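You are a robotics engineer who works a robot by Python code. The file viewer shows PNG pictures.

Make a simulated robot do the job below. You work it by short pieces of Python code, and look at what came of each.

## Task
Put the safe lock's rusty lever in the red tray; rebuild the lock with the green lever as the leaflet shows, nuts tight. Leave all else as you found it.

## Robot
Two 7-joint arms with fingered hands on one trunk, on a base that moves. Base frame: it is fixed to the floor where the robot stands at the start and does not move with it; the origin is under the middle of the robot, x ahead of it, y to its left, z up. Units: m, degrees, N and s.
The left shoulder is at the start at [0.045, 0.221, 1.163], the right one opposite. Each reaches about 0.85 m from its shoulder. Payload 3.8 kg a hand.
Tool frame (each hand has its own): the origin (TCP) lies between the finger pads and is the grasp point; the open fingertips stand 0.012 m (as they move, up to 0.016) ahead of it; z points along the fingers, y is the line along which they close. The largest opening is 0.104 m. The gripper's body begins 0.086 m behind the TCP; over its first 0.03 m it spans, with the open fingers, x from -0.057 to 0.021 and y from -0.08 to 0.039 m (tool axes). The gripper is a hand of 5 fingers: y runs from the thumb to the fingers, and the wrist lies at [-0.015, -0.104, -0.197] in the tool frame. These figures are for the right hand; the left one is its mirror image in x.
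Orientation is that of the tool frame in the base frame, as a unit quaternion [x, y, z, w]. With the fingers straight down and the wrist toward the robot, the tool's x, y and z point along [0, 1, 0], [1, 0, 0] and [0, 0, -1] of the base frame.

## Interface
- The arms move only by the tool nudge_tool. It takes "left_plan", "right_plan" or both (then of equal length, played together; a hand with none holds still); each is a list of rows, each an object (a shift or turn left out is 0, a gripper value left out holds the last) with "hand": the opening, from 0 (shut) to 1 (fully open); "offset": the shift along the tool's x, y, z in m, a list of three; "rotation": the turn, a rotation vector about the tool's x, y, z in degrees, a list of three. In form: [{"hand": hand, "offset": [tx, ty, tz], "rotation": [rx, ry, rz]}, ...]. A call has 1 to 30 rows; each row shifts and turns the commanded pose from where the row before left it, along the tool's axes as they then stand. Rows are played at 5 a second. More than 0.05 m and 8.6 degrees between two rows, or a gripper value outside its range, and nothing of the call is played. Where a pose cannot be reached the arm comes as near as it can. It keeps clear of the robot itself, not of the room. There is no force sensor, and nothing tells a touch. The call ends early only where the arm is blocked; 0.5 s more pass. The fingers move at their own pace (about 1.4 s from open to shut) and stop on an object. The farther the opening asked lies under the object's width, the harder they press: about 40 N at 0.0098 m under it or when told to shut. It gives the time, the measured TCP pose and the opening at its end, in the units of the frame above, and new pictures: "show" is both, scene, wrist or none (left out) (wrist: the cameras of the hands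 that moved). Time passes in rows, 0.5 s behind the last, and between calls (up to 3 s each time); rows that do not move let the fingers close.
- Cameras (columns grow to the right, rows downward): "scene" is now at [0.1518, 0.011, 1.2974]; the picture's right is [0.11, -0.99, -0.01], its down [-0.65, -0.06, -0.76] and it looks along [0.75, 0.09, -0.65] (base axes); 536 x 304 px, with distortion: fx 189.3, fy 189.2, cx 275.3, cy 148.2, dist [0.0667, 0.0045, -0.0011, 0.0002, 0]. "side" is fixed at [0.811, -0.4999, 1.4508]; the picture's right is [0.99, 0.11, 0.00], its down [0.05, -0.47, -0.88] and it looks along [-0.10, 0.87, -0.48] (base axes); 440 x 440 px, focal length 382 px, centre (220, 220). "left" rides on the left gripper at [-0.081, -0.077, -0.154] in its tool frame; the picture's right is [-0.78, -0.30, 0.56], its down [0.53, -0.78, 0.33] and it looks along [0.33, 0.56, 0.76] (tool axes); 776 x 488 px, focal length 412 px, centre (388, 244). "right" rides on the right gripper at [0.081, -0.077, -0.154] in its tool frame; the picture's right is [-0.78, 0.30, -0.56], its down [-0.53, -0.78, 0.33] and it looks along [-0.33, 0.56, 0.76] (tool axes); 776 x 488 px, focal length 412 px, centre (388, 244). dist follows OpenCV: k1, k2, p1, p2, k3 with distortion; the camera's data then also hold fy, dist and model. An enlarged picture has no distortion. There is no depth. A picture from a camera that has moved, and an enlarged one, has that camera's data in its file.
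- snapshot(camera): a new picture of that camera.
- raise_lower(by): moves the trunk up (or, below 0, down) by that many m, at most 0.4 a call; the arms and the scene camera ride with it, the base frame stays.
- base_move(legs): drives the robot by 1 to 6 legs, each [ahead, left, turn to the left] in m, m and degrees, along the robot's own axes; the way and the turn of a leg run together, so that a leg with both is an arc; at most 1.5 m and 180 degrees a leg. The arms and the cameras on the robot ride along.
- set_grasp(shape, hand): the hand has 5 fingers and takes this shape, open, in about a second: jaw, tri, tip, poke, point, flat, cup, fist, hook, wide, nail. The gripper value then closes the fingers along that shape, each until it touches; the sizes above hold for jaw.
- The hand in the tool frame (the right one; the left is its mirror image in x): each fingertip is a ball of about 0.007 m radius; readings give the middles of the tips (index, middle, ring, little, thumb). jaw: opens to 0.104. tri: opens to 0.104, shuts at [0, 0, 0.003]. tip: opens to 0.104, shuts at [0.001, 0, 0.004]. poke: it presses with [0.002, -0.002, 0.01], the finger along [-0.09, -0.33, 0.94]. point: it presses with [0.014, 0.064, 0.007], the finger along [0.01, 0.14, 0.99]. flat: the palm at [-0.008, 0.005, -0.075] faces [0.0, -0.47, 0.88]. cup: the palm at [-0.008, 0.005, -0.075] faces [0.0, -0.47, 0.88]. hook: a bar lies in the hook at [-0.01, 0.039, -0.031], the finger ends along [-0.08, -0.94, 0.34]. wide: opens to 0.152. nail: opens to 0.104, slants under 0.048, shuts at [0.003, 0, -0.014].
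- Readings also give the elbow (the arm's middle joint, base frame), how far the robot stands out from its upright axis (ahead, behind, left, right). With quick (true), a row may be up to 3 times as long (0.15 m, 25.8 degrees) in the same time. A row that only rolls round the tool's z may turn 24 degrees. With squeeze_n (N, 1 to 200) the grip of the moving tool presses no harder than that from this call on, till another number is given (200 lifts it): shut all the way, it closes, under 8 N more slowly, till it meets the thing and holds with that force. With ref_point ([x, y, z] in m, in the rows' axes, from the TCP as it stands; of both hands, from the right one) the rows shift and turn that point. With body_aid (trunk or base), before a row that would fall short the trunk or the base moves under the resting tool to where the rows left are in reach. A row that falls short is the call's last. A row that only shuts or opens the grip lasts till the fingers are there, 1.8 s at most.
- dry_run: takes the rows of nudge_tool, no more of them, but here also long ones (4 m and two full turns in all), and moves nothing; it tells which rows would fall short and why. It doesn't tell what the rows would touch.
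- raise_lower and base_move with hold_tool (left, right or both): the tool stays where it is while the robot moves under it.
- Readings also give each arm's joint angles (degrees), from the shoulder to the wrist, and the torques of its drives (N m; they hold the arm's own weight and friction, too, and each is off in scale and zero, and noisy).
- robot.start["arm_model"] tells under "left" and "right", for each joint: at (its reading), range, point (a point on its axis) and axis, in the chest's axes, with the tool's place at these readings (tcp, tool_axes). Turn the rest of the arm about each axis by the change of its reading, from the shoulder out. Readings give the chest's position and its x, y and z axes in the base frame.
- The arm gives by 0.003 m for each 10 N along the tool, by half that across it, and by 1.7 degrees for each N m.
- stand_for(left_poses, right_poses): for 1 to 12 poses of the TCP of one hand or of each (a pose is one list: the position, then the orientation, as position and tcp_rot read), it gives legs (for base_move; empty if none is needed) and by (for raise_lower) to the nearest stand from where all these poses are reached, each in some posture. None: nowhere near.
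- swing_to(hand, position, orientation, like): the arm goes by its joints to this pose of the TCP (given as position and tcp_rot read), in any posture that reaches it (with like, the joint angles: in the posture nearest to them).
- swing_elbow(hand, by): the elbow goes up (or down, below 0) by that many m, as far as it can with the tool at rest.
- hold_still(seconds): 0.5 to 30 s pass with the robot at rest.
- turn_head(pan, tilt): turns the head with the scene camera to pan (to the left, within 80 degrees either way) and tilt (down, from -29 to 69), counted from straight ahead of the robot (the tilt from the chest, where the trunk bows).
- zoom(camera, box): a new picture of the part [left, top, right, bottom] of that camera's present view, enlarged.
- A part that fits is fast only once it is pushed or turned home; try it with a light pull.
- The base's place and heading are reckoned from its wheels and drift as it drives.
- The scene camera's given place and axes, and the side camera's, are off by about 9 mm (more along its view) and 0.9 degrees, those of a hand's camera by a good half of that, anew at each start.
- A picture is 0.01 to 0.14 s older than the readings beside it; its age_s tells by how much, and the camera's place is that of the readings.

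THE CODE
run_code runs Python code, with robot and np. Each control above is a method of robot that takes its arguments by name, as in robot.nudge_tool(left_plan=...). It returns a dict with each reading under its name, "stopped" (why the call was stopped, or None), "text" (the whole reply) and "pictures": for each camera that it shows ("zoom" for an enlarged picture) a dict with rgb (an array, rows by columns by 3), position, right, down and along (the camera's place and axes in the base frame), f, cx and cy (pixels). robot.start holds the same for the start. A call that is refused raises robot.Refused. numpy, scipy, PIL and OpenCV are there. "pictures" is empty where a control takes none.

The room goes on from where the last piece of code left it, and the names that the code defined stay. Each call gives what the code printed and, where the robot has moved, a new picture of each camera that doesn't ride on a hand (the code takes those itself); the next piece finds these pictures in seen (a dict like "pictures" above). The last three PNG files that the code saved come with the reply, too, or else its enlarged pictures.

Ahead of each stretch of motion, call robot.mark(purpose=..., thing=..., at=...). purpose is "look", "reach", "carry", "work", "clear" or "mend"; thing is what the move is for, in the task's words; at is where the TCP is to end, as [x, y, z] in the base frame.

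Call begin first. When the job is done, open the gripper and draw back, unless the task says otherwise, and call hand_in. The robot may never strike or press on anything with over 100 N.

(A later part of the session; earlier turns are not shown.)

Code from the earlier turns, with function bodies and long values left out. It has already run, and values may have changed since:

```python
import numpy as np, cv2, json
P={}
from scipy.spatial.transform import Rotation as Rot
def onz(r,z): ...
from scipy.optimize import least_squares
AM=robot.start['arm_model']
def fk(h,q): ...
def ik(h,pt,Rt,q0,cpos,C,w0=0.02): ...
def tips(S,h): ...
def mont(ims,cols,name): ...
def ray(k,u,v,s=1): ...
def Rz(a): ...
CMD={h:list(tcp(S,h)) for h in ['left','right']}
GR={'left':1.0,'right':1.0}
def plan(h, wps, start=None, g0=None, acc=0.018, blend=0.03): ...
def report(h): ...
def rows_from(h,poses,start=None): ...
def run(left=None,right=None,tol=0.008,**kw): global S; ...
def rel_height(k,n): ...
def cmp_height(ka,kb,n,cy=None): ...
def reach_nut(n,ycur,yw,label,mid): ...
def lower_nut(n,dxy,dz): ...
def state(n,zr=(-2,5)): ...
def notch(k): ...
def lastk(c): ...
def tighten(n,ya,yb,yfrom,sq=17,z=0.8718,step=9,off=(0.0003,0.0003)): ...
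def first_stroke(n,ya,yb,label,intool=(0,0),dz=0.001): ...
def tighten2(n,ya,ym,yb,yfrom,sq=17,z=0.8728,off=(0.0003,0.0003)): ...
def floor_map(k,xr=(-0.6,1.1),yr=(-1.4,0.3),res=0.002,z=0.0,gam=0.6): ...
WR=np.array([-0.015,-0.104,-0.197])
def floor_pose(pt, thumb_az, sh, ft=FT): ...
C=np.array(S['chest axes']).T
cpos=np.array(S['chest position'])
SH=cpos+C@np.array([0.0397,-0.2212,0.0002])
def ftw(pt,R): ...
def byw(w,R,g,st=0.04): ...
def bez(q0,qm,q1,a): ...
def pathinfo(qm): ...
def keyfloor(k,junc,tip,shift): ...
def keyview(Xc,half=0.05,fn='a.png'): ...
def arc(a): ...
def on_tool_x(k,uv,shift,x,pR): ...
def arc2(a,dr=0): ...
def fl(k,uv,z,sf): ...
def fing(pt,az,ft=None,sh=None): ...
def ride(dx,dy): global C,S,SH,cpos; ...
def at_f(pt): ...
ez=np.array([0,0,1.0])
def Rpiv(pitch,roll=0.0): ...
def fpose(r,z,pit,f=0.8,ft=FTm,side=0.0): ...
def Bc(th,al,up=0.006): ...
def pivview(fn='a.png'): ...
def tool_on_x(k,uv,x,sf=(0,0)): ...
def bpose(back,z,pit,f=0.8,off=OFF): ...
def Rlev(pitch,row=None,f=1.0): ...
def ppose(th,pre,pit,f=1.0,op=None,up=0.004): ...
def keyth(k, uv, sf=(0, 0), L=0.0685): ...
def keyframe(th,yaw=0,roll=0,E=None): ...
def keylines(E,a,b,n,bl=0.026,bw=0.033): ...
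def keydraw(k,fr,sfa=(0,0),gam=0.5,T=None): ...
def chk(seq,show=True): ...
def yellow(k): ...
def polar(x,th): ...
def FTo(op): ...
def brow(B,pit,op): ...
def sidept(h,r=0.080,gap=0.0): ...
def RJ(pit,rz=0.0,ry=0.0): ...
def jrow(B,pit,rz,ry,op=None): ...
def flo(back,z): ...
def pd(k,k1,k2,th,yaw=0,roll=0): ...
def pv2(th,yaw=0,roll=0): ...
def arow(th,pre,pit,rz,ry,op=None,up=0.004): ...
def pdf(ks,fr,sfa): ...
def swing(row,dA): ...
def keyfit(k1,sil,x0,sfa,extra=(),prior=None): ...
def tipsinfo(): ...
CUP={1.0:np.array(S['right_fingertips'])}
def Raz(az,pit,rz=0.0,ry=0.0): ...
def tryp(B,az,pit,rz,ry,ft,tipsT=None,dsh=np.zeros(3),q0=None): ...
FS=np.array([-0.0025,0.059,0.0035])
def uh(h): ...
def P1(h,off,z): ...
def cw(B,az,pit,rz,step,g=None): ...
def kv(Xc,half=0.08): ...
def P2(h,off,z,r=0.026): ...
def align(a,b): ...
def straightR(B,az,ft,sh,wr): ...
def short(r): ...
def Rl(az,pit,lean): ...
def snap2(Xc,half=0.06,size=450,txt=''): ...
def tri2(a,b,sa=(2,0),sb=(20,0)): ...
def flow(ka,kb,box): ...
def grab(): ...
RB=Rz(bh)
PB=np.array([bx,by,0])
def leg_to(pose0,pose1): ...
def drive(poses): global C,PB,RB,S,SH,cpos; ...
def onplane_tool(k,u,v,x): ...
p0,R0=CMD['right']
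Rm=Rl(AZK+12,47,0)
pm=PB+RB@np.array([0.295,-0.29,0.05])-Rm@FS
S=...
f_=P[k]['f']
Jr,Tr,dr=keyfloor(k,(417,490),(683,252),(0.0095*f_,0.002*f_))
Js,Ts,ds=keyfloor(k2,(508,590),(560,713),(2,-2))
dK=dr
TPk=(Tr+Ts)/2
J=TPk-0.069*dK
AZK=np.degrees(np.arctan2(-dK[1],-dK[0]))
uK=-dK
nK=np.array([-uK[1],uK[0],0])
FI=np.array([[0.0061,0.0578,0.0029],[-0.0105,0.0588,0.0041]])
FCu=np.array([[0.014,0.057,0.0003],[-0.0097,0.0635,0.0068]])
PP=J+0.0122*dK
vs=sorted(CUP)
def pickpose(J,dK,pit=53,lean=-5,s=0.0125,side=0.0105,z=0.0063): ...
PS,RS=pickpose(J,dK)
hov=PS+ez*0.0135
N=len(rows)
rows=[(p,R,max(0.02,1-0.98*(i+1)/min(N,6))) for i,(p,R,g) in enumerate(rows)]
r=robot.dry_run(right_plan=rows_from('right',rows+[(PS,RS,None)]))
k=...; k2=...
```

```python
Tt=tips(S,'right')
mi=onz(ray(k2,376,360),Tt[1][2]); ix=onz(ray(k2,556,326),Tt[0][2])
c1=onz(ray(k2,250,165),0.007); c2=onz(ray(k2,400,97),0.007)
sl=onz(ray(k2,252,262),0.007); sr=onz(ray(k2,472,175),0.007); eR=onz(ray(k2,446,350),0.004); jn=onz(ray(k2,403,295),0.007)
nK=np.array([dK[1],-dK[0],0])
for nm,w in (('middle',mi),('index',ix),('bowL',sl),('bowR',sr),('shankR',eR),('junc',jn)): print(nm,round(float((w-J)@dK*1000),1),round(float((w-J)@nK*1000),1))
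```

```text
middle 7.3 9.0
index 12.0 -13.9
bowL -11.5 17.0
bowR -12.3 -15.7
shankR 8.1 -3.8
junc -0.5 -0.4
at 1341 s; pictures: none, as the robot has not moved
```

```python
PS2=PS+0.003*dK+0.0013*nK
ims=[]
run(right=[(PS2+ez*z,RS,None) for z in (0.009,0.0055,0.0025,0.0)],tol=0.012)
tipsinfo(); print(np.round(tips(S,'right')[:3],4).tolist()); ims+=snap2(J+0.015*dK,txt='down')
S=robot.set_grasp(shape='jaw',hand='right'); GR['right']=1.0; report('right'); tipsinfo(); print(np.round(tips(S,'right')[:3],4).tolist())
ims+=snap2(J+0.015*dK,txt='jaw')
run(right=[(PS2+ez*z,RS,None) for z in (0.001,0.003,0.008,0.015)])
tipsinfo(); mont(ims,4,'b.png')
k2,k=kv(J+0.015*dK+ez*0.01,0.06)
```

```text
right t=1342.1 cmd=[ 0.5851 -0.6033  0.0546] err_mm=[-4.8  2.1 -0.5] err_deg=[0.7  0.9  0.05] w=0.0 q=[27.3, 18.6, -57.8, 26.6, 79.0, 5.8, 173.4] tq=[2.91, 8.29, 2.81, -2.22, 0.13, 1.04, 0.09] stopped=None
cup 0.0 [[0.0129, 0.0572, 0.0002], [-0.0128, 0.0557, 0.0078], [-0.0333, 0.0568, 0.001], [-0.0543, 0.0406, -0.016], [0.0546, 0.0401, -0.0352]] spacing [0.0268 0.0216 0.0315] L [0.2562 0.2597 0.2557 0.235  0.2276]
[[0.5451, -0.6087, 0.0078], [0.5527, -0.5829, 0.0069], [0.5472, -0.5627, 0.0122]]
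right t=1343.0 cmd=[ 0.5851 -0.6033  0.0546] err_mm=[-7.1 -4.4 -2.2] err_deg=[-0.3   1.64 -0.06] w=0.0953 q=[27.7, 18.1, -57.3, 25.1, 79.5, 5.1, 172.3] tq=[4.86, 3.05, 3.41, 1.47, -0.17, 1.41, 0.04] stopped=None
jaw 0.0953 [[0.0063, 0.0528, 0.0043], [-0.0122, 0.057, 0.0036], [-0.0275, 0.059, -0.0007], [-0.0448, 0.0539, -0.018], [0.0039, -0.0576, 0.0031]] spacing [0.019 0.016 0.025] L [0.2561 0.2572 0.2555 0.2405 0.2063]
[[0.5483, -0.6096, 0.0081], [0.5457, -0.5908, 0.0068], [0.5415, -0.5755, 0.0091]]
right t=1344.7 cmd=[ 0.5851 -0.6033  0.0696] err_mm=[-0.8  0.7 -0.4] err_deg=[ 0.    0.01 -0.06] w=0.104 q=[23.4, 24.3, -56.1, 39.5, 128.5, 8.6, 123.2] tq=[0.14, 5.01, 2.3, 1.94, -0.2, 0.09, 0.11] stopped=None
jaw 0.104 [[0.0038, 0.0669, -0.0003], [-0.0093, 0.0607, 0.0047], [-0.0288, 0.0595, -0.0003], [-0.043, 0.0568, -0.0187], [-0.0002, -0.0603, 0.0022]] spacing [0.0153 0.0202 0.0234] L [0.2612 0.2605 0.2562 0.2417 0.2045]
[[0.5438, -0.6007, 0.0158], [0.5519, -0.588, 0.0189], [0.5491, -0.5689, 0.0246]]
at 1345 s; pictures: scene, side, b.png, a.png
```

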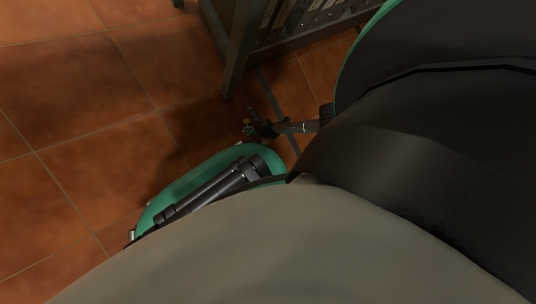

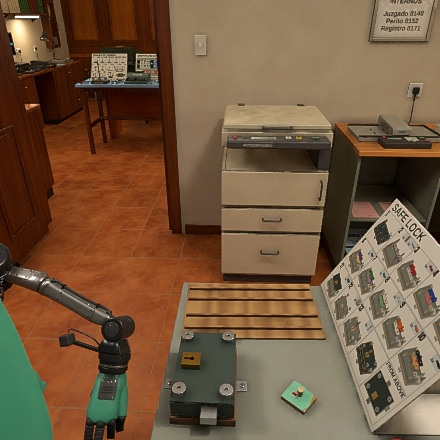

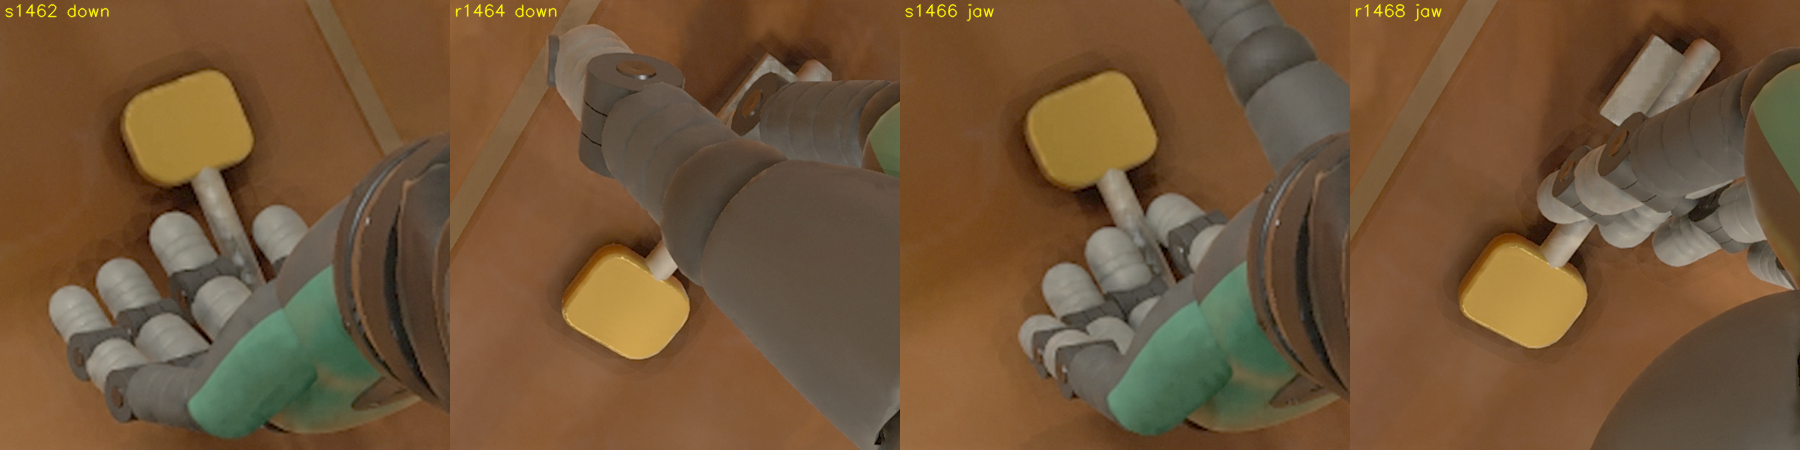

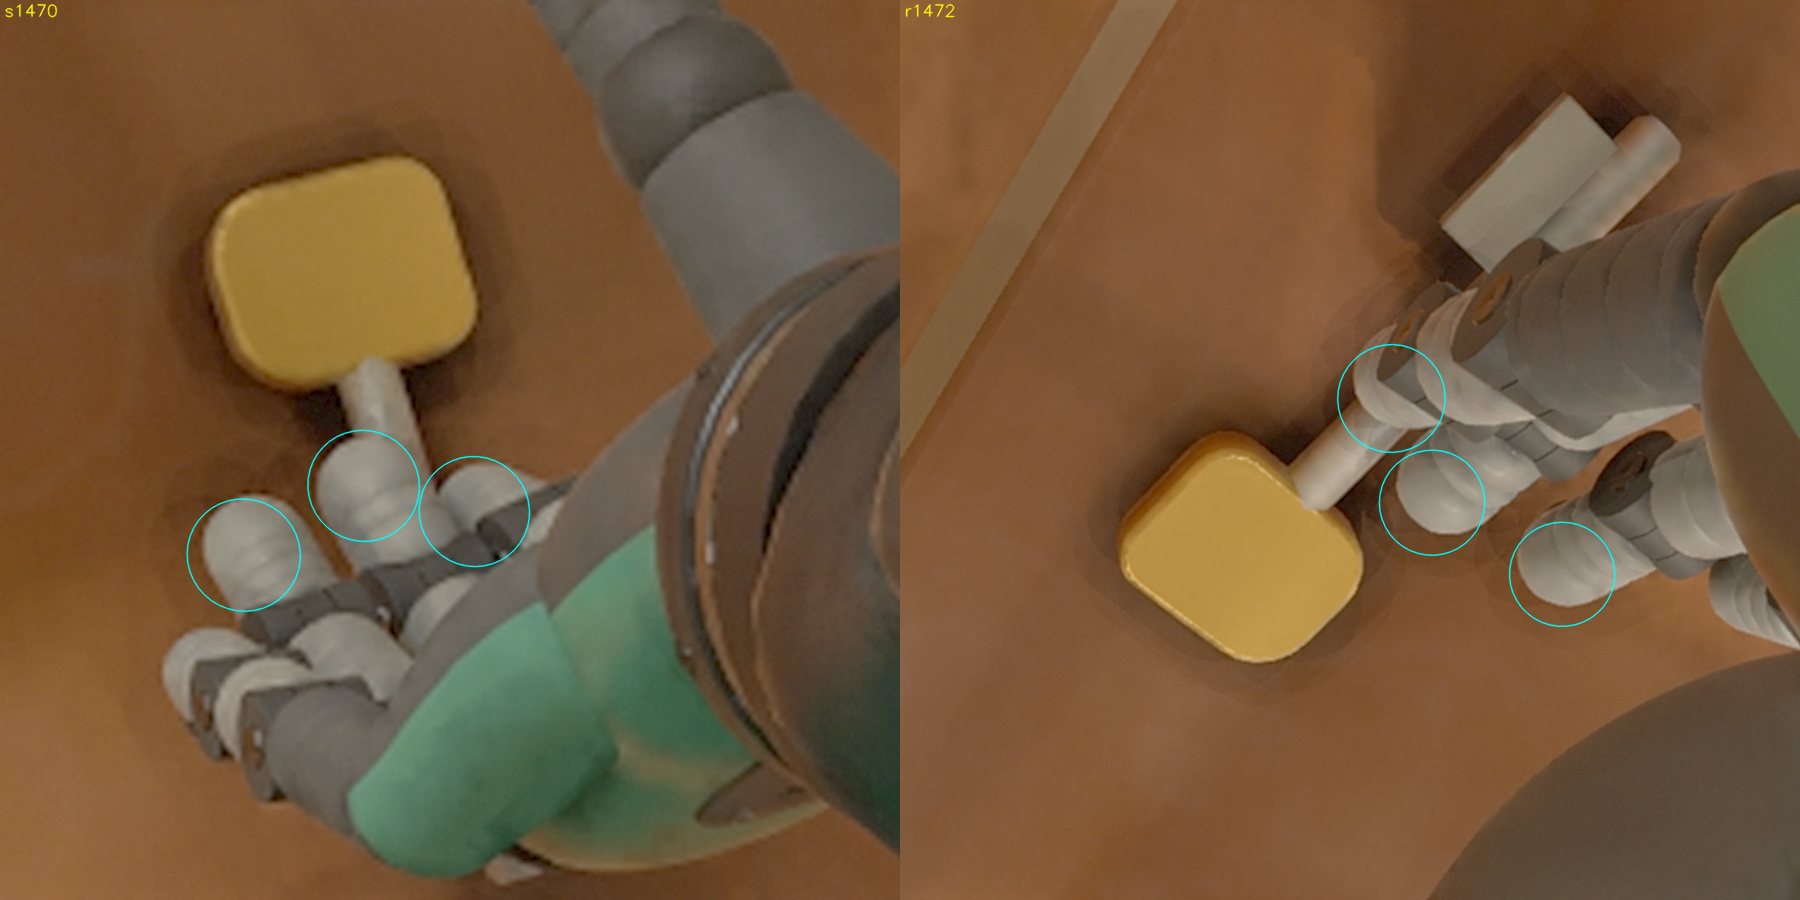

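```python
for i in range(2):
    S=robot.hold_still(seconds=0.6); tipsinfo(); print(S['time'],np.round(tips(S,'right')[:3],4).tolist(),S['right_joint torques'])
k2,k=kv(J+0.015*dK+ez*0.01,0.06)
```

```text
jaw 0.0968 [[0.006, 0.0581, 0.0027], [-0.0107, 0.059, 0.004], [-0.0288, 0.0595, -0.0003], [-0.043, 0.0568, -0.0187], [-0.0002, -0.0603, 0.0022]] spacing [0.0168 0.0186 0.0234] L [0.2581 0.2588 0.2562 0.2417 0.2045]
1345.2 [[0.5515, -0.6033, 0.0211], [0.5525, -0.5866, 0.021], [0.5493, -0.5686, 0.0248]] [0.36, 4.19, 2.37, 1.47, -0.26, 0.17, 0.13]
jaw 0.0968 [[0.006, 0.0581, 0.0027], [-0.0107, 0.059, 0.004], [-0.0288, 0.0595, -0.0003], [-0.043, 0.0568, -0.0187], [-0.0002, -0.0603, 0.0022]] spacing [0.0168 0.0186 0.0234] L [0.2581 0.2588 0.2562 0.2417 0.2045]
1345.9 [[0.5515, -0.6033, 0.0211], [0.5525, -0.5866, 0.021], [0.5493, -0.5686, 0.0248]] [0.24, 4.52, 2.11, 1.52, -0.15, 0.13, 0.11]
[[0.5515, -0.6033, 0.0211], [0.5525, -0.5866, 0.021], [0.5493, -0.5686, 0.0248]]
at 1346 s; pictures: scene, side, a.png
```

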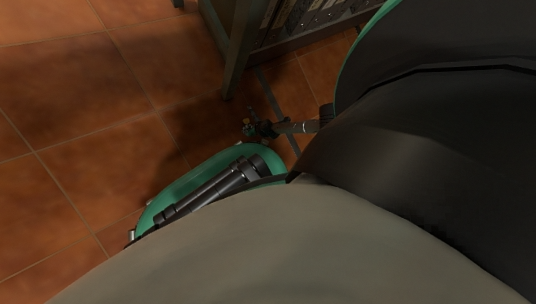

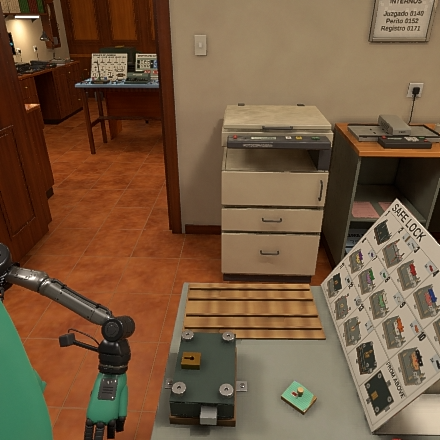

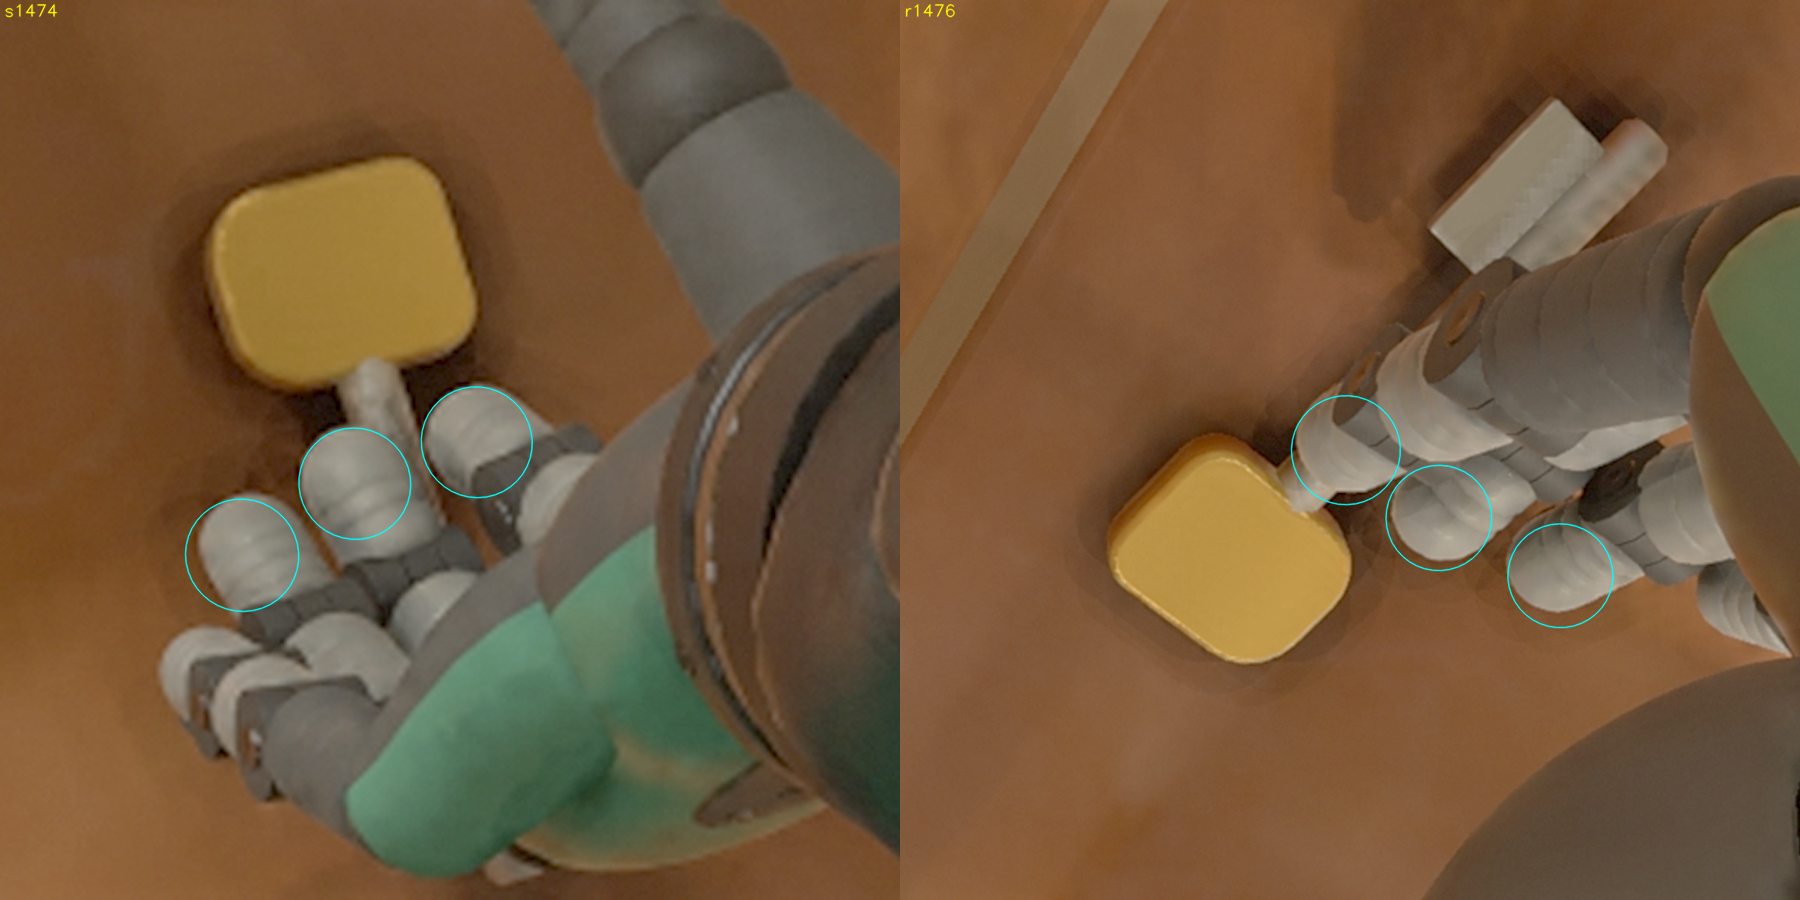

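```python
f_=P[k]['f']; Jr,Tr,dr=keyfloor(k,(395,492),(750,135),(0.005*f_,0.0))
c1=onz(ray(k2,245,190),0.007); c2=onz(ray(k2,385,157),0.007); jn=onz(ray(k2,371,366),0.006)
print('scene edge az',np.degrees(np.arctan2(*(c1-c2)[1::-1]))-90,jn)
J=np.array([(Jr[0]+jn[0])/2,(Jr[1]+jn[1])/2,0.004]); dK=dr; nK=np.array([dK[1],-dK[0],0])
FI2=np.array([[-0.0107,0.059,0.004],[-0.0280,0.0598,0.0]]); FCu2=np.array([[-0.0095,0.0608,0.0074],[-0.0317,0.0553,0.0019]])
def pickpose2(J,dK,pit=46,lean=9.5,daz=-7,s=0.013,side=-0.0110,z=0.0074):
    uK=-dK; nK=np.array([-uK[1],uK[0],0]); R=Rl(np.degrees(np.arctan2(uK[1],uK[0]))+daz,pit,lean)
    p=J+s*dK+side*nK-R@FCu2[0]; p[2]=z-(R@FI2[0])[2]
    for nm,TT in (('cup',FCu2),('jaw',FI2)):
        print(nm,[(round(float((w-J)@dK*1000),1),round(float((w-J)@nK*1000),1),round(float(w[2]*1000),1)) for w in TT@R.T+p])
    print('reach',np.linalg.norm(p+R@WR-SH)); return p,R
PS,RS=pickpose2(J,dK)
for q0 in ([17,1,24,40,18,-20,160.],S['right_joint angles']):
    q,e=ik('right',PS,RS,np.array(q0,float),cpos,C); print(np.round(q),e)
pm=PS+ez*0.04+0.012*(-dK); Rm=Rl(np.degrees(np.arctan2(-dK[1],-dK[0]))+3,44,9)
rows=plan('right',[(pm,Rm,None,0.02),(PS+ez*0.012,RS,None,0.02),(PS,RS,None,0.005)])
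print(robot.dry_run(right_plan=rows_from('right',[(p,R,None) for p,R,g in rows]))['text'])
```

```text
junction [ 0.5655 -0.5988  0.004 ] tip [ 0.4983 -0.5901  0.004 ] len 0.0677 az 172.7
scene edge az -7.8209785573482264 [ 0.5667 -0.5987  0.006 ]
cup [(13.0, -11.0, 4.0), (10.3, 12.0, 8.0)]
jaw [(14.0, -9.1, 7.4), (15.3, 8.6, 6.7)]
reach 0.6184187119254053
[ 40. -11.  91.  26. -59.  -5. 170.] 0.4844315447844143
[ 28.   9. -27.  25. 162.  21.  68.] 0.10611207253882611
right hand would fall short: row 3, 4, 5, 11 (row 3: joint 5 at its end (1 is at the shoulder); short by 0.005 m and 3.0 degrees; another posture of the arm reaches the last pose; with body_aid the robot looks for a place from which the rows are in reach)
right fingertips at the last pose, as now bent (base frame): [[0.546, -0.622, 0.011], [0.55, -0.606, 0.007], [0.551, -0.588, 0.006], [0.544, -0.569, 0.019], [0.63, -0.622, 0.095]]
at 1348 s; pictures: scene, side
```

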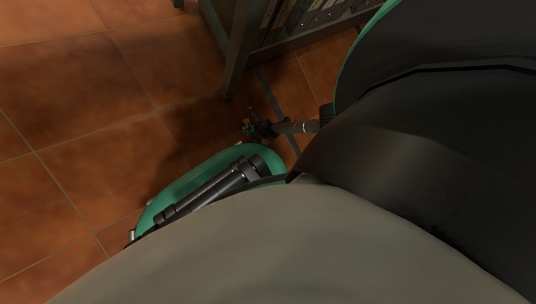

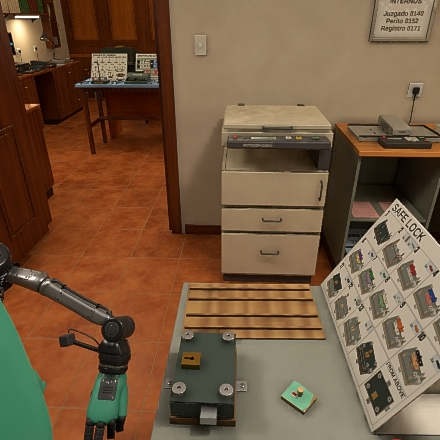

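```python
m=AM['right']; TA=np.array(m['tool_axes']).T
print('j7 axis in tool',np.round(TA.T@np.array(m['axis'][6]),3),'at',m['at'])
def ikj3(h,p,R,j3,q0,cpos_=None,C_=None):
    cpos_=cpos if cpos_ is None else cpos_; C_=C if C_ is None else C_
    pc=C_.T@(np.array(p)-cpos_); Rc=C_.T@R
    def f(x):
        q=np.array([x[0],x[1],j3,x[2],x[3],x[4],x[5]]); pp,RR,_=fk(h,q)
        return np.concatenate([(pp-pc)*1000,np.degrees(Rot.from_matrix(RR@Rc.T).as_rotvec())*3])
    s=least_squares(f,np.array(q0,float)[[0,1,3,4,5,6]]); x=s.x
    return np.array([x[0],x[1],j3,x[2],x[3],x[4],x[5]]),np.linalg.norm(s.fun)
azk=np.degrees(np.arctan2(-dK[1],-dK[0]))
cands={'IM45':pickpose(J,dK,pit=45,lean=-5),'IM42':pickpose(J,dK,pit=42,lean=-4),'MR46':pickpose2(J,dK),'MR42':pickpose2(J,dK,pit=42,daz=-4,lean=8)}
for nm,(p,R) in cands.items():
    for j3 in (-50,-20,10,40):
        q,e=ikj3('right',p,R,j3,[20,3,j3,30,30-j3,-20,150]); print(nm,np.round(q).astype(int).tolist(),round(e,2))
```

```text
j7 axis in tool [0.    0.602 0.799] at [28.23, 8.17, -16.95, 132.18, 3.21, -114.6, 19.89]
cup [(12.5, -13.9, 8.1), (12.5, 10.5, 1.0)]
jaw [(11.2, -5.8, 6.4), (11.1, 10.8, 6.2)]
reach 0.6175213879248476
cup [(12.0, -13.8, 8.4), (12.5, 10.5, 0.9)]
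jaw [(10.9, -5.7, 6.5), (10.8, 10.9, 6.1)]
reach 0.6184233152037134
cup [(13.0, -11.0, 4.0), (10.3, 12.0, 8.0)]
jaw [(14.0, -9.1, 7.4), (15.3, 8.6, 6.7)]
reach 0.6184187119254053
cup [(13.0, -11.0, 3.9), (11.0, 12.0, 8.5)]
jaw [(13.8, -9.2, 7.4), (15.9, 8.4, 7.4)]
reach 0.618434894420874
IM45 [29, 18, -50, 26, 47, -6, 204] 0.0
IM45 [25, 12, -20, 26, 47, -11, 174] 0.0
IM45 [25, 5, 10, 26, 38, -15, 153] 0.0
IM45 [28, -2, 40, 26, 26, -19, 134] 0.0
IM42 [31, 17, -50, 25, 52, -10, 199] 0.0
IM42 [27, 12, -20, 25, 42, -15, 180] 0.0
IM42 [27, 5, 10, 25, 29, -18, 162] 0.0
IM42 [30, -1, 40, 25, 15, -21, 144] 0.0
MR46 [31, 13, -50, 25, -7, -22, 261] 0.0
MR46 [27, 7, -20, 25, -21, -21, 245] 0.0
MR46 [27, 0, 10, 25, -36, -18, 228] 0.0
MR46 [29, -6, 40, 25, -49, -14, 211] 0.0
MR42 [32, 14, -50, 25, 8, -21, 244] 0.0
MR42 [28, 9, -20, 25, -5, -21, 227] 0.0
MR42 [28, 2, 10, 25, -20, -20, 210] 0.0
MR42 [31, -5, 40, 25, -33, -17, 192] 0.0
at 1348 s; pictures: none, as the robot has not moved
```

```python
PS,RS=cands['IM45']
Rm=Rl(azk+6,44,-4); pm=(J+0.012*dK+0.003*nK)*[1,1,0]+np.array([0.018,0,0.052])-Rm@FS
qm,e=ikj3('right',pm,Rm,12,[15,3,12,55,20,-28,158]); print(np.round(qm),e,pm)
q0=np.array(S['right_joint angles'],float); TJ=np.array(S['right_fingertips'])
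def wfk(h,q):
    p,R,pts=fk(h,q); return cpos+C@p,C@R,[cpos+C@x for x in pts]
for t in np.linspace(0,1,9):
    p,R,pts=wfk('right',q0+(qm-q0)*t); print(round(t,2),np.round(TJ[[0,1,3]]@R.T+p,3).tolist(),'elbow',np.round(pts[3],3))
p0,R0=CMD['right']
for dz in (0.015,0.03):
    print(dz,robot.dry_run(right_plan=rows_from('right',[(p0+ez*dz+np.array([0.005,0,0]),R0,None)]))['text'][:200])
```

```text
[ 12.   2.  12.  56.  18. -32. 167.] 8.08497460496295e-12 [ 0.6125 -0.6007  0.0952]
0.0 [[0.551, -0.602, 0.022], [0.552, -0.585, 0.022], [0.536, -0.554, 0.04]] elbow [ 0.432 -0.641  0.594]
0.12 [[0.573, -0.552, 0.028], [0.574, -0.535, 0.03], [0.556, -0.506, 0.051]] elbow [ 0.426 -0.631  0.591]
0.25 [[0.592, -0.515, 0.037], [0.592, -0.499, 0.04], [0.573, -0.472, 0.062]] elbow [ 0.42  -0.622  0.588]
0.38 [[0.607, -0.494, 0.045], [0.606, -0.477, 0.049], [0.587, -0.452, 0.072]] elbow [ 0.413 -0.612  0.586]
0.5 [[0.616, -0.487, 0.051], [0.616, -0.471, 0.055], [0.596, -0.447, 0.079]] elbow [ 0.406 -0.604  0.585]
0.62 [[0.62, -0.496, 0.053], [0.619, -0.479, 0.057], [0.599, -0.455, 0.081]] elbow [ 0.398 -0.595  0.584]
0.75 [[0.615, -0.519, 0.053], [0.614, -0.502, 0.056], [0.596, -0.476, 0.079]] elbow [ 0.39  -0.587  0.584]
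0.88 [[0.6, -0.555, 0.052], [0.599, -0.539, 0.053], [0.583, -0.51, 0.075]] elbow [ 0.381 -0.579  0.584]
1.0 [[0.573, -0.603, 0.053], [0.573, -0.586, 0.052], [0.56, -0.555, 0.072]] elbow [ 0.372 -0.57   0.585]
0.015 every row is in reach
right fingertips at the last pose, as now bent (base frame): [[0.557, -0.604, 0.036], [0.558, -0.587, 0.036], [0.554, -0.57, 0.039], [0.541, -0.556, 0.054], [0.627, -0.608, 0.131
0.03 every row is in reach
right fingertips at the last pose, as now bent (base frame): [[0.557, -0.604, 0.051], [0.558, -0.587, 0.051], [0.554, -0.57, 0.054], [0.541, -0.556, 0.069], [0.627, -0.608, 0.146
at 1350 s; pictures: scene, side
```

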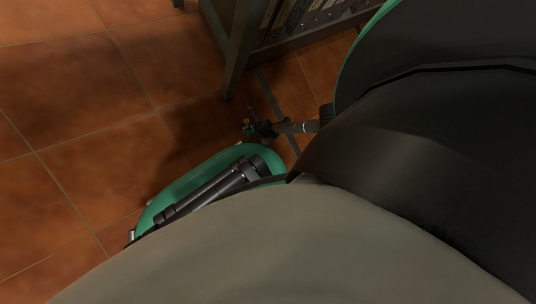

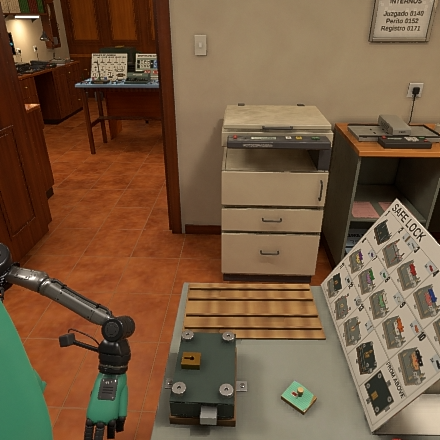

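```python
robot.mark(purpose='mend',thing='key on the floor',at=[float(a) for a in p0+np.array([0.016,0,0.034])])
rows=[(p0+np.array([0.016,0,0.034])*t,R0,None) for t in (0.25,0.65,1.0)]
r=robot.dry_run(right_plan=rows_from('right',rows)); print(short(r))
if short(r)=='OK':
    run(right=rows)
    S=robot.set_grasp(shape='cup',hand='right'); GR['right']=1.0; print(S['stopped']); print(np.round(tips(S,'right'),3).tolist())
    q0=np.array(S['right_joint angles'],float); TJ=np.array(S['right_fingertips'])
    Rm=Rl(azk+8,45,-6); pm=(J+0.012*dK+0.003*nK)*[1,1,0]+np.array([0.015,0,0.048])-Rm@FS
    qm,e=ikj3('right',pm,Rm,16,[15,3,12,55,20,-28,158]); print(q0,np.round(qm),e,pm)
    for t in np.linspace(0,1,9):
        p,R,pts=wfk('right',q0+(qm-q0)*t); print(round(t,2),np.round(TJ[[0,1,3,4]]@R.T+p,3).tolist(),'cam',np.round(p+R@np.array([0.081,-0.077,-0.154]),3))
```

```text
OK
right t=1351.5 cmd=[ 0.6011 -0.6033  0.1036] err_mm=[-1.6  0.4 -0.3] err_deg=[ 0.    0.09 -0.24] w=0.0968 q=[26.8, 36.7, -70.3, 58.1, 153.2, 17.8, 112.7] tq=[0.83, 5.78, 2.91, 2.18, -0.35, 0.01, 0.16] stopped=None
None
[[0.519, -0.614, 0.04], [0.517, -0.584, 0.031], [0.521, -0.558, 0.043], [0.53, -0.535, 0.071], [0.55, -0.657, 0.089]]
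[ 26.6  36.6 -70.1  57.9 152.8  17.7 112.9] [ 13.   1.  16.  54.  25. -32. 155.] 1.1302768688401336e-11 [ 0.6089 -0.6009  0.0917]
0.0 [[0.518, -0.613, 0.041], [0.517, -0.583, 0.032], [0.53, -0.535, 0.072], [0.55, -0.656, 0.09]] cam [ 0.52  -0.694  0.251]
0.12 [[0.575, -0.551, 0.046], [0.573, -0.52, 0.041], [0.579, -0.477, 0.087], [0.603, -0.599, 0.092]] cam [ 0.558 -0.659  0.242]
0.25 [[0.619, -0.51, 0.056], [0.616, -0.479, 0.054], [0.617, -0.44, 0.104], [0.645, -0.56, 0.101]] cam [ 0.591 -0.635  0.241]
0.38 [[0.649, -0.489, 0.065], [0.645, -0.458, 0.064], [0.642, -0.421, 0.116], [0.675, -0.541, 0.109]] cam [ 0.616 -0.623  0.243]
0.5 [[0.664, -0.488, 0.069], [0.659, -0.457, 0.067], [0.654, -0.421, 0.119], [0.69, -0.539, 0.113]] cam [ 0.631 -0.623  0.246]
0.62 [[0.66, -0.504, 0.065], [0.655, -0.474, 0.063], [0.651, -0.435, 0.114], [0.688, -0.554, 0.11]] cam [ 0.634 -0.634  0.247]
0.75 [[0.636, -0.534, 0.056], [0.631, -0.503, 0.052], [0.632, -0.462, 0.101], [0.667, -0.581, 0.101]] cam [ 0.623 -0.652  0.247]
0.88 [[0.59, -0.573, 0.045], [0.586, -0.543, 0.04], [0.593, -0.498, 0.084], [0.625, -0.617, 0.091]] cam [ 0.597 -0.675  0.246]
1.0 [[0.521, -0.615, 0.04], [0.517, -0.585, 0.032], [0.532, -0.537, 0.071], [0.561, -0.657, 0.083]] cam [ 0.556 -0.699  0.246]
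at 1352 s; pictures: scene, side
```

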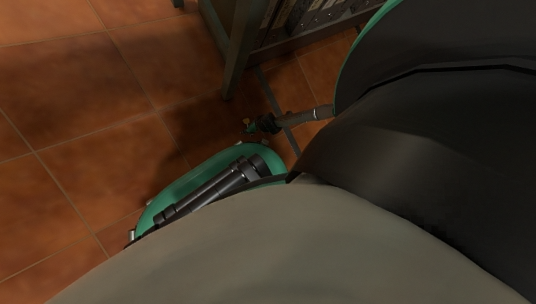

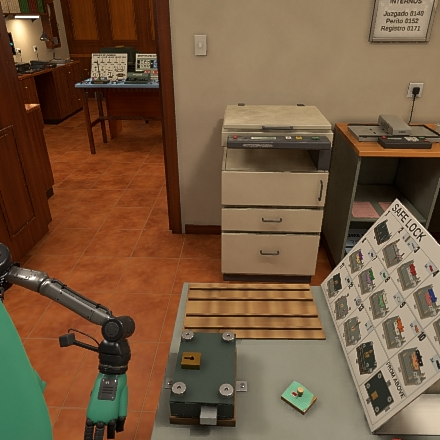

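```python
qh=(q0+qm)/2; FT=TJ[1]
tgt=np.array([0.53,-0.60,0.045])
def f(x):
    q=qh.copy(); q[[0,1,3]]=x; p,R,_=wfk('right',q); return (p+R@FT-tgt)*1000
s=least_squares(f,qh[[0,1,3]]); qh[[0,1,3]]=s.x; print(np.round(qh),s.fun)
for qa,qb in ((q0,qh),(qh,qm)):
  for t in np.linspace(0,1,5):
    p,R,pts=wfk('right',qa+(qb-qa)*t); print(round(t,2),np.round(TJ[[0,1,3,4]]@R.T+p,3).tolist(),'cam',np.round(p+R@np.array([0.081,-0.077,-0.154]),3),'wrist',np.round(p+R@WR,3))
```

```text
[  8.  29. -27.  58.  89.  -7. 134.] [ 0. -0.  0.]
0.0 [[0.518, -0.613, 0.041], [0.517, -0.583, 0.032], [0.53, -0.535, 0.072], [0.55, -0.656, 0.09]] cam [ 0.52  -0.694  0.251] wrist [ 0.504 -0.602  0.306]
0.25 [[0.541, -0.588, 0.043], [0.538, -0.558, 0.037], [0.546, -0.513, 0.081], [0.571, -0.634, 0.09]] cam [ 0.532 -0.688  0.245] wrist [ 0.508 -0.602  0.307]
0.5 [[0.553, -0.583, 0.047], [0.549, -0.552, 0.042], [0.552, -0.509, 0.088], [0.583, -0.629, 0.093]] cam [ 0.541 -0.692  0.243] wrist [ 0.51  -0.61   0.308]
0.75 [[0.552, -0.597, 0.049], [0.546, -0.566, 0.045], [0.547, -0.523, 0.091], [0.584, -0.641, 0.096]] cam [ 0.544 -0.707  0.246] wrist [ 0.508 -0.627  0.31 ]
1.0 [[0.537, -0.63, 0.051], [0.53, -0.6, 0.045], [0.53, -0.555, 0.09], [0.573, -0.671, 0.099]] cam [ 0.539 -0.732  0.251] wrist [ 0.501 -0.652  0.314]
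0.0 [[0.537, -0.63, 0.051], [0.53, -0.6, 0.045], [0.53, -0.555, 0.09], [0.573, -0.671, 0.099]] cam [ 0.539 -0.732  0.251] wrist [ 0.501 -0.652  0.314]
0.25 [[0.567, -0.612, 0.05], [0.56, -0.582, 0.044], [0.56, -0.538, 0.09], [0.602, -0.654, 0.098]] cam [ 0.566 -0.716  0.25 ] wrist [ 0.528 -0.636  0.312]
0.5 [[0.575, -0.608, 0.048], [0.569, -0.579, 0.042], [0.571, -0.533, 0.086], [0.61, -0.65, 0.095]] cam [ 0.578 -0.708  0.25 ] wrist [ 0.544 -0.626  0.312]
0.75 [[0.56, -0.612, 0.044], [0.555, -0.582, 0.037], [0.562, -0.535, 0.079], [0.597, -0.653, 0.09]] cam [ 0.575 -0.704  0.248] wrist [ 0.549 -0.618  0.309]
1.0 [[0.521, -0.615, 0.04], [0.517, -0.585, 0.032], [0.532, -0.537, 0.071], [0.561, -0.657, 0.083]] cam [ 0.556 -0.699  0.246] wrist [ 0.543 -0.609  0.305]
at 1352 s; pictures: none, as the robot has not moved
```

```python
def swing(h,p,R,like):
    global S
    S=robot.swing_to(hand=h,position=[float(a) for a in p],orientation=[float(a) for a in Rot.from_matrix(R).as_quat()],like=[float(a) for a in like])
    CMD[h]=[np.array(p),np.array(R)]; report(h)
robot.mark(purpose='mend',thing='key on the floor',at=[float(a) for a in pm])
ph,Rh,_=wfk('right',qh)
swing('right',ph,Rh,qh)
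if np.abs(np.array(S['right_joint angles'])-qh).max()<35:
    swing('right',pm,Rm,qm)
k2,k=kv(J+0.02*dK,0.08)
```

```text
right t=1354.5 cmd=[ 0.6089 -0.6106  0.1225] err_mm=[-0.9 -0.4  0.1] err_deg=[0.18 0.05 0.18] w=0.0592 q=[7.0, 27.9, -24.8, 58.2, 87.1, -8.1, 133.6] tq=[-0.4, 5.53, 2.44, 2.25, -0.08, 0.31, 0.15] stopped=None
right t=1356.3 cmd=[ 0.6089 -0.6009  0.0917] err_mm=[ 0.4 -0.5  0.2] err_deg=[-0.17  0.    0.07] w=0.0592 q=[13.0, -0.5, 18.7, 54.1, 23.3, -31.8, 153.2] tq=[0.57, 1.85, 2.29, 3.96, -0.17, 0.14, 0.1] stopped=None
[[0.5201, -0.6173, 0.0408], [0.5146, -0.5875, 0.0335], [0.5175, -0.5596, 0.0442]]
at 1356 s; pictures: scene, side, a.png
```

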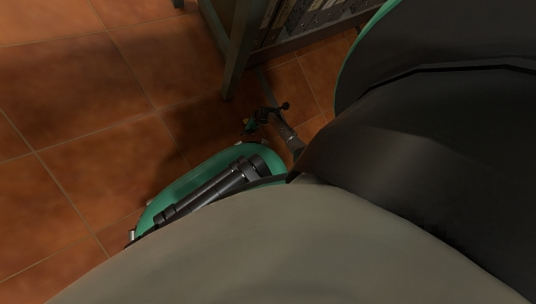

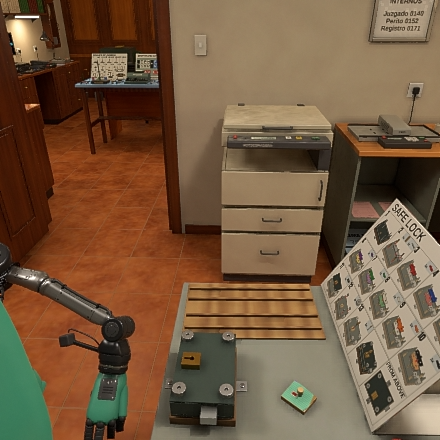

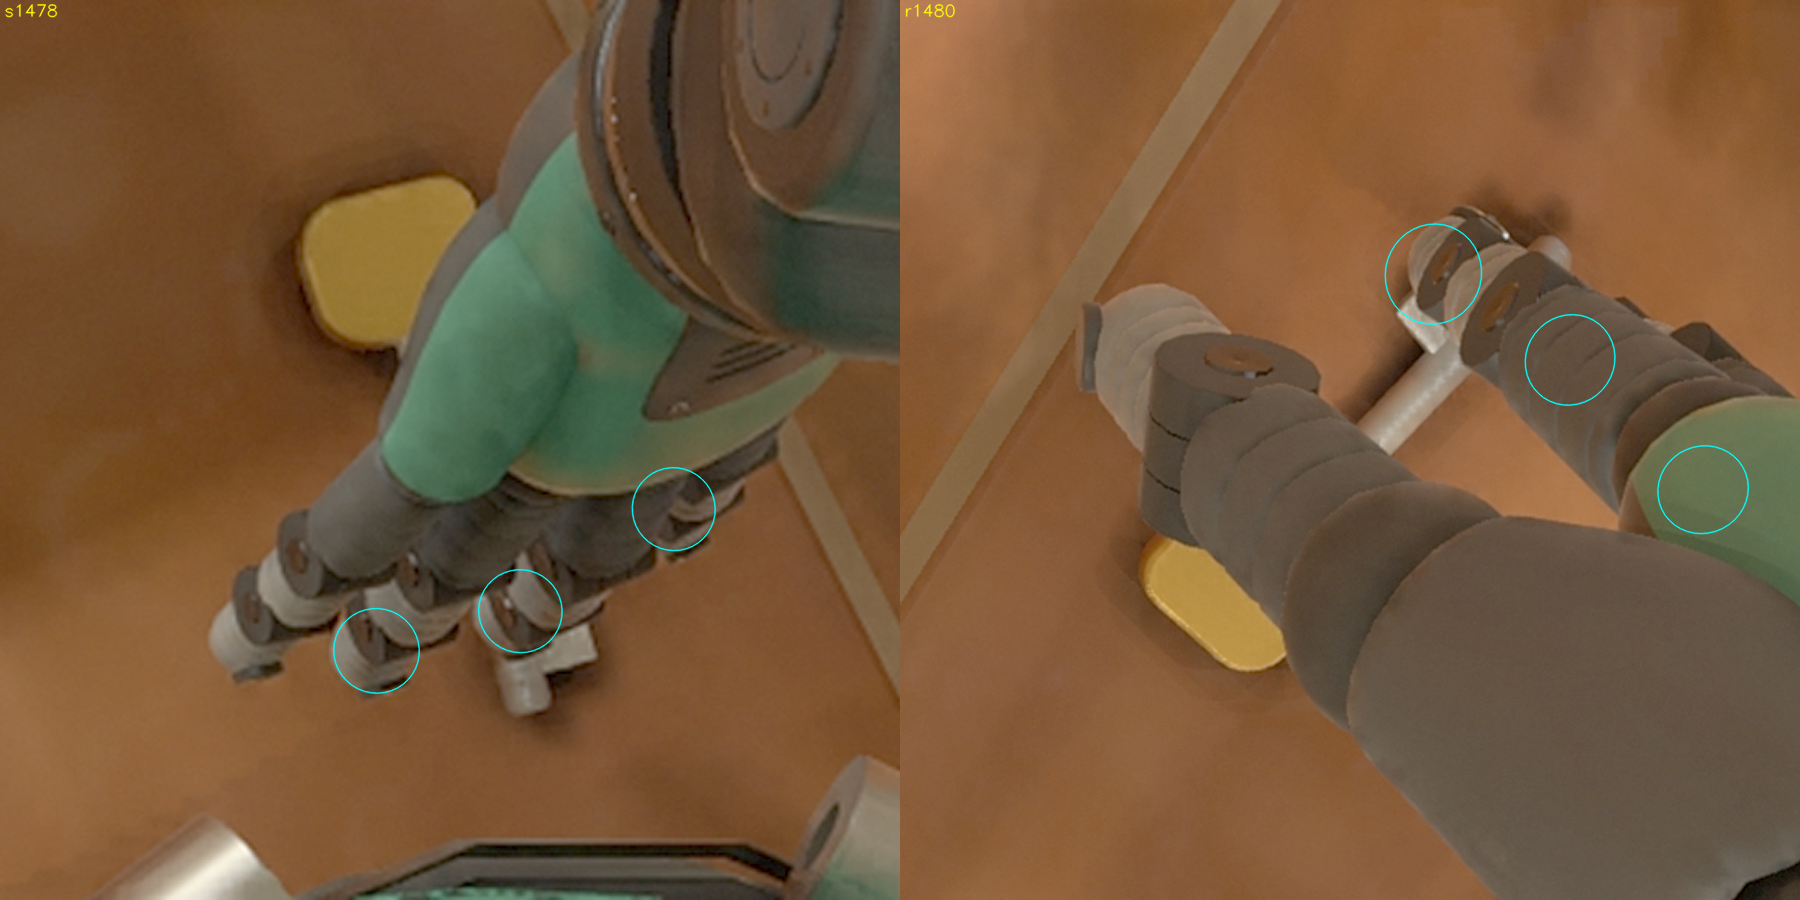

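```python
FCu=np.array([[0.0131,0.0558,-0.0001],[-0.0095,0.0604,0.0075]])
PS,RS=pickpose(J,dK,pit=45,lean=-5.5,s=0.0115,side=0.0112,z=0.0066)
hov=PS+ez*0.0125
rows=plan('right',[(hov+ez*0.008,RS,None,0.008),(hov,RS,None,0.005)]); N=len(rows)
rows=[(p,R,max(0.02,1-0.98*(i+1)/min(N,6))) for i,(p,R,g) in enumerate(rows)]
zs=[]
for p,R,g in rows:
    T=np.array([[np.interp(g,vs,[CUP[v][i,j] for v in vs]) for j in range(3)] for i in range(5)]); zs.append(round((T[:3]@R.T+p)[:,2].min(),3))
r=robot.dry_run(right_plan=rows_from('right',rows+[(PS,RS,None)])); print(N,short(r),zs)
if short(r)=='OK':
    robot.mark(purpose='mend',thing='key on the floor',at=[float(a) for a in PS])
    run(right=rows); tipsinfo()
    k2,k=kv(J+0.02*dK,0.06)
```

```text
cup [(13.6, -12.1, 9.4), (11.5, 11.2, 3.0)]
jaw [(12.9, -4.8, 6.6), (12.8, 11.9, 6.6)]
reach 0.617140335675806
8 OK [np.float64(0.028), np.float64(0.024), np.float64(0.021), np.float64(0.02), np.float64(0.02), np.float64(0.022), np.float64(0.018), np.float64(0.014)]
right t=1358.3 cmd=[ 0.5914 -0.6049  0.0624] err_mm=[-0.1 -0.7  0.3] err_deg=[-0.12 -0.13  0.06] w=0.0011 q=[18.8, -0.2, 21.2, 39.4, 26.9, -22.4, 153.1] tq=[0.48, 1.75, 1.91, 3.4, -0.16, -0.02, 0.14] stopped=None
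cup 0.0011 [[0.0126, 0.0582, -0.0014], [-0.0093, 0.0634, 0.0068], [-0.0327, 0.0573, 0.0008], [-0.0551, 0.041, -0.0152], [0.0537, 0.0411, -0.0351]] spacing [0.024  0.0249 0.032 ] L [0.2556 0.2638 0.2558 0.236  0.228 ]
[[0.5485, -0.609, 0.0214], [0.5535, -0.5867, 0.0141], [0.5564, -0.5644, 0.0248]]
at 1358 s; pictures: scene, side, a.png
```

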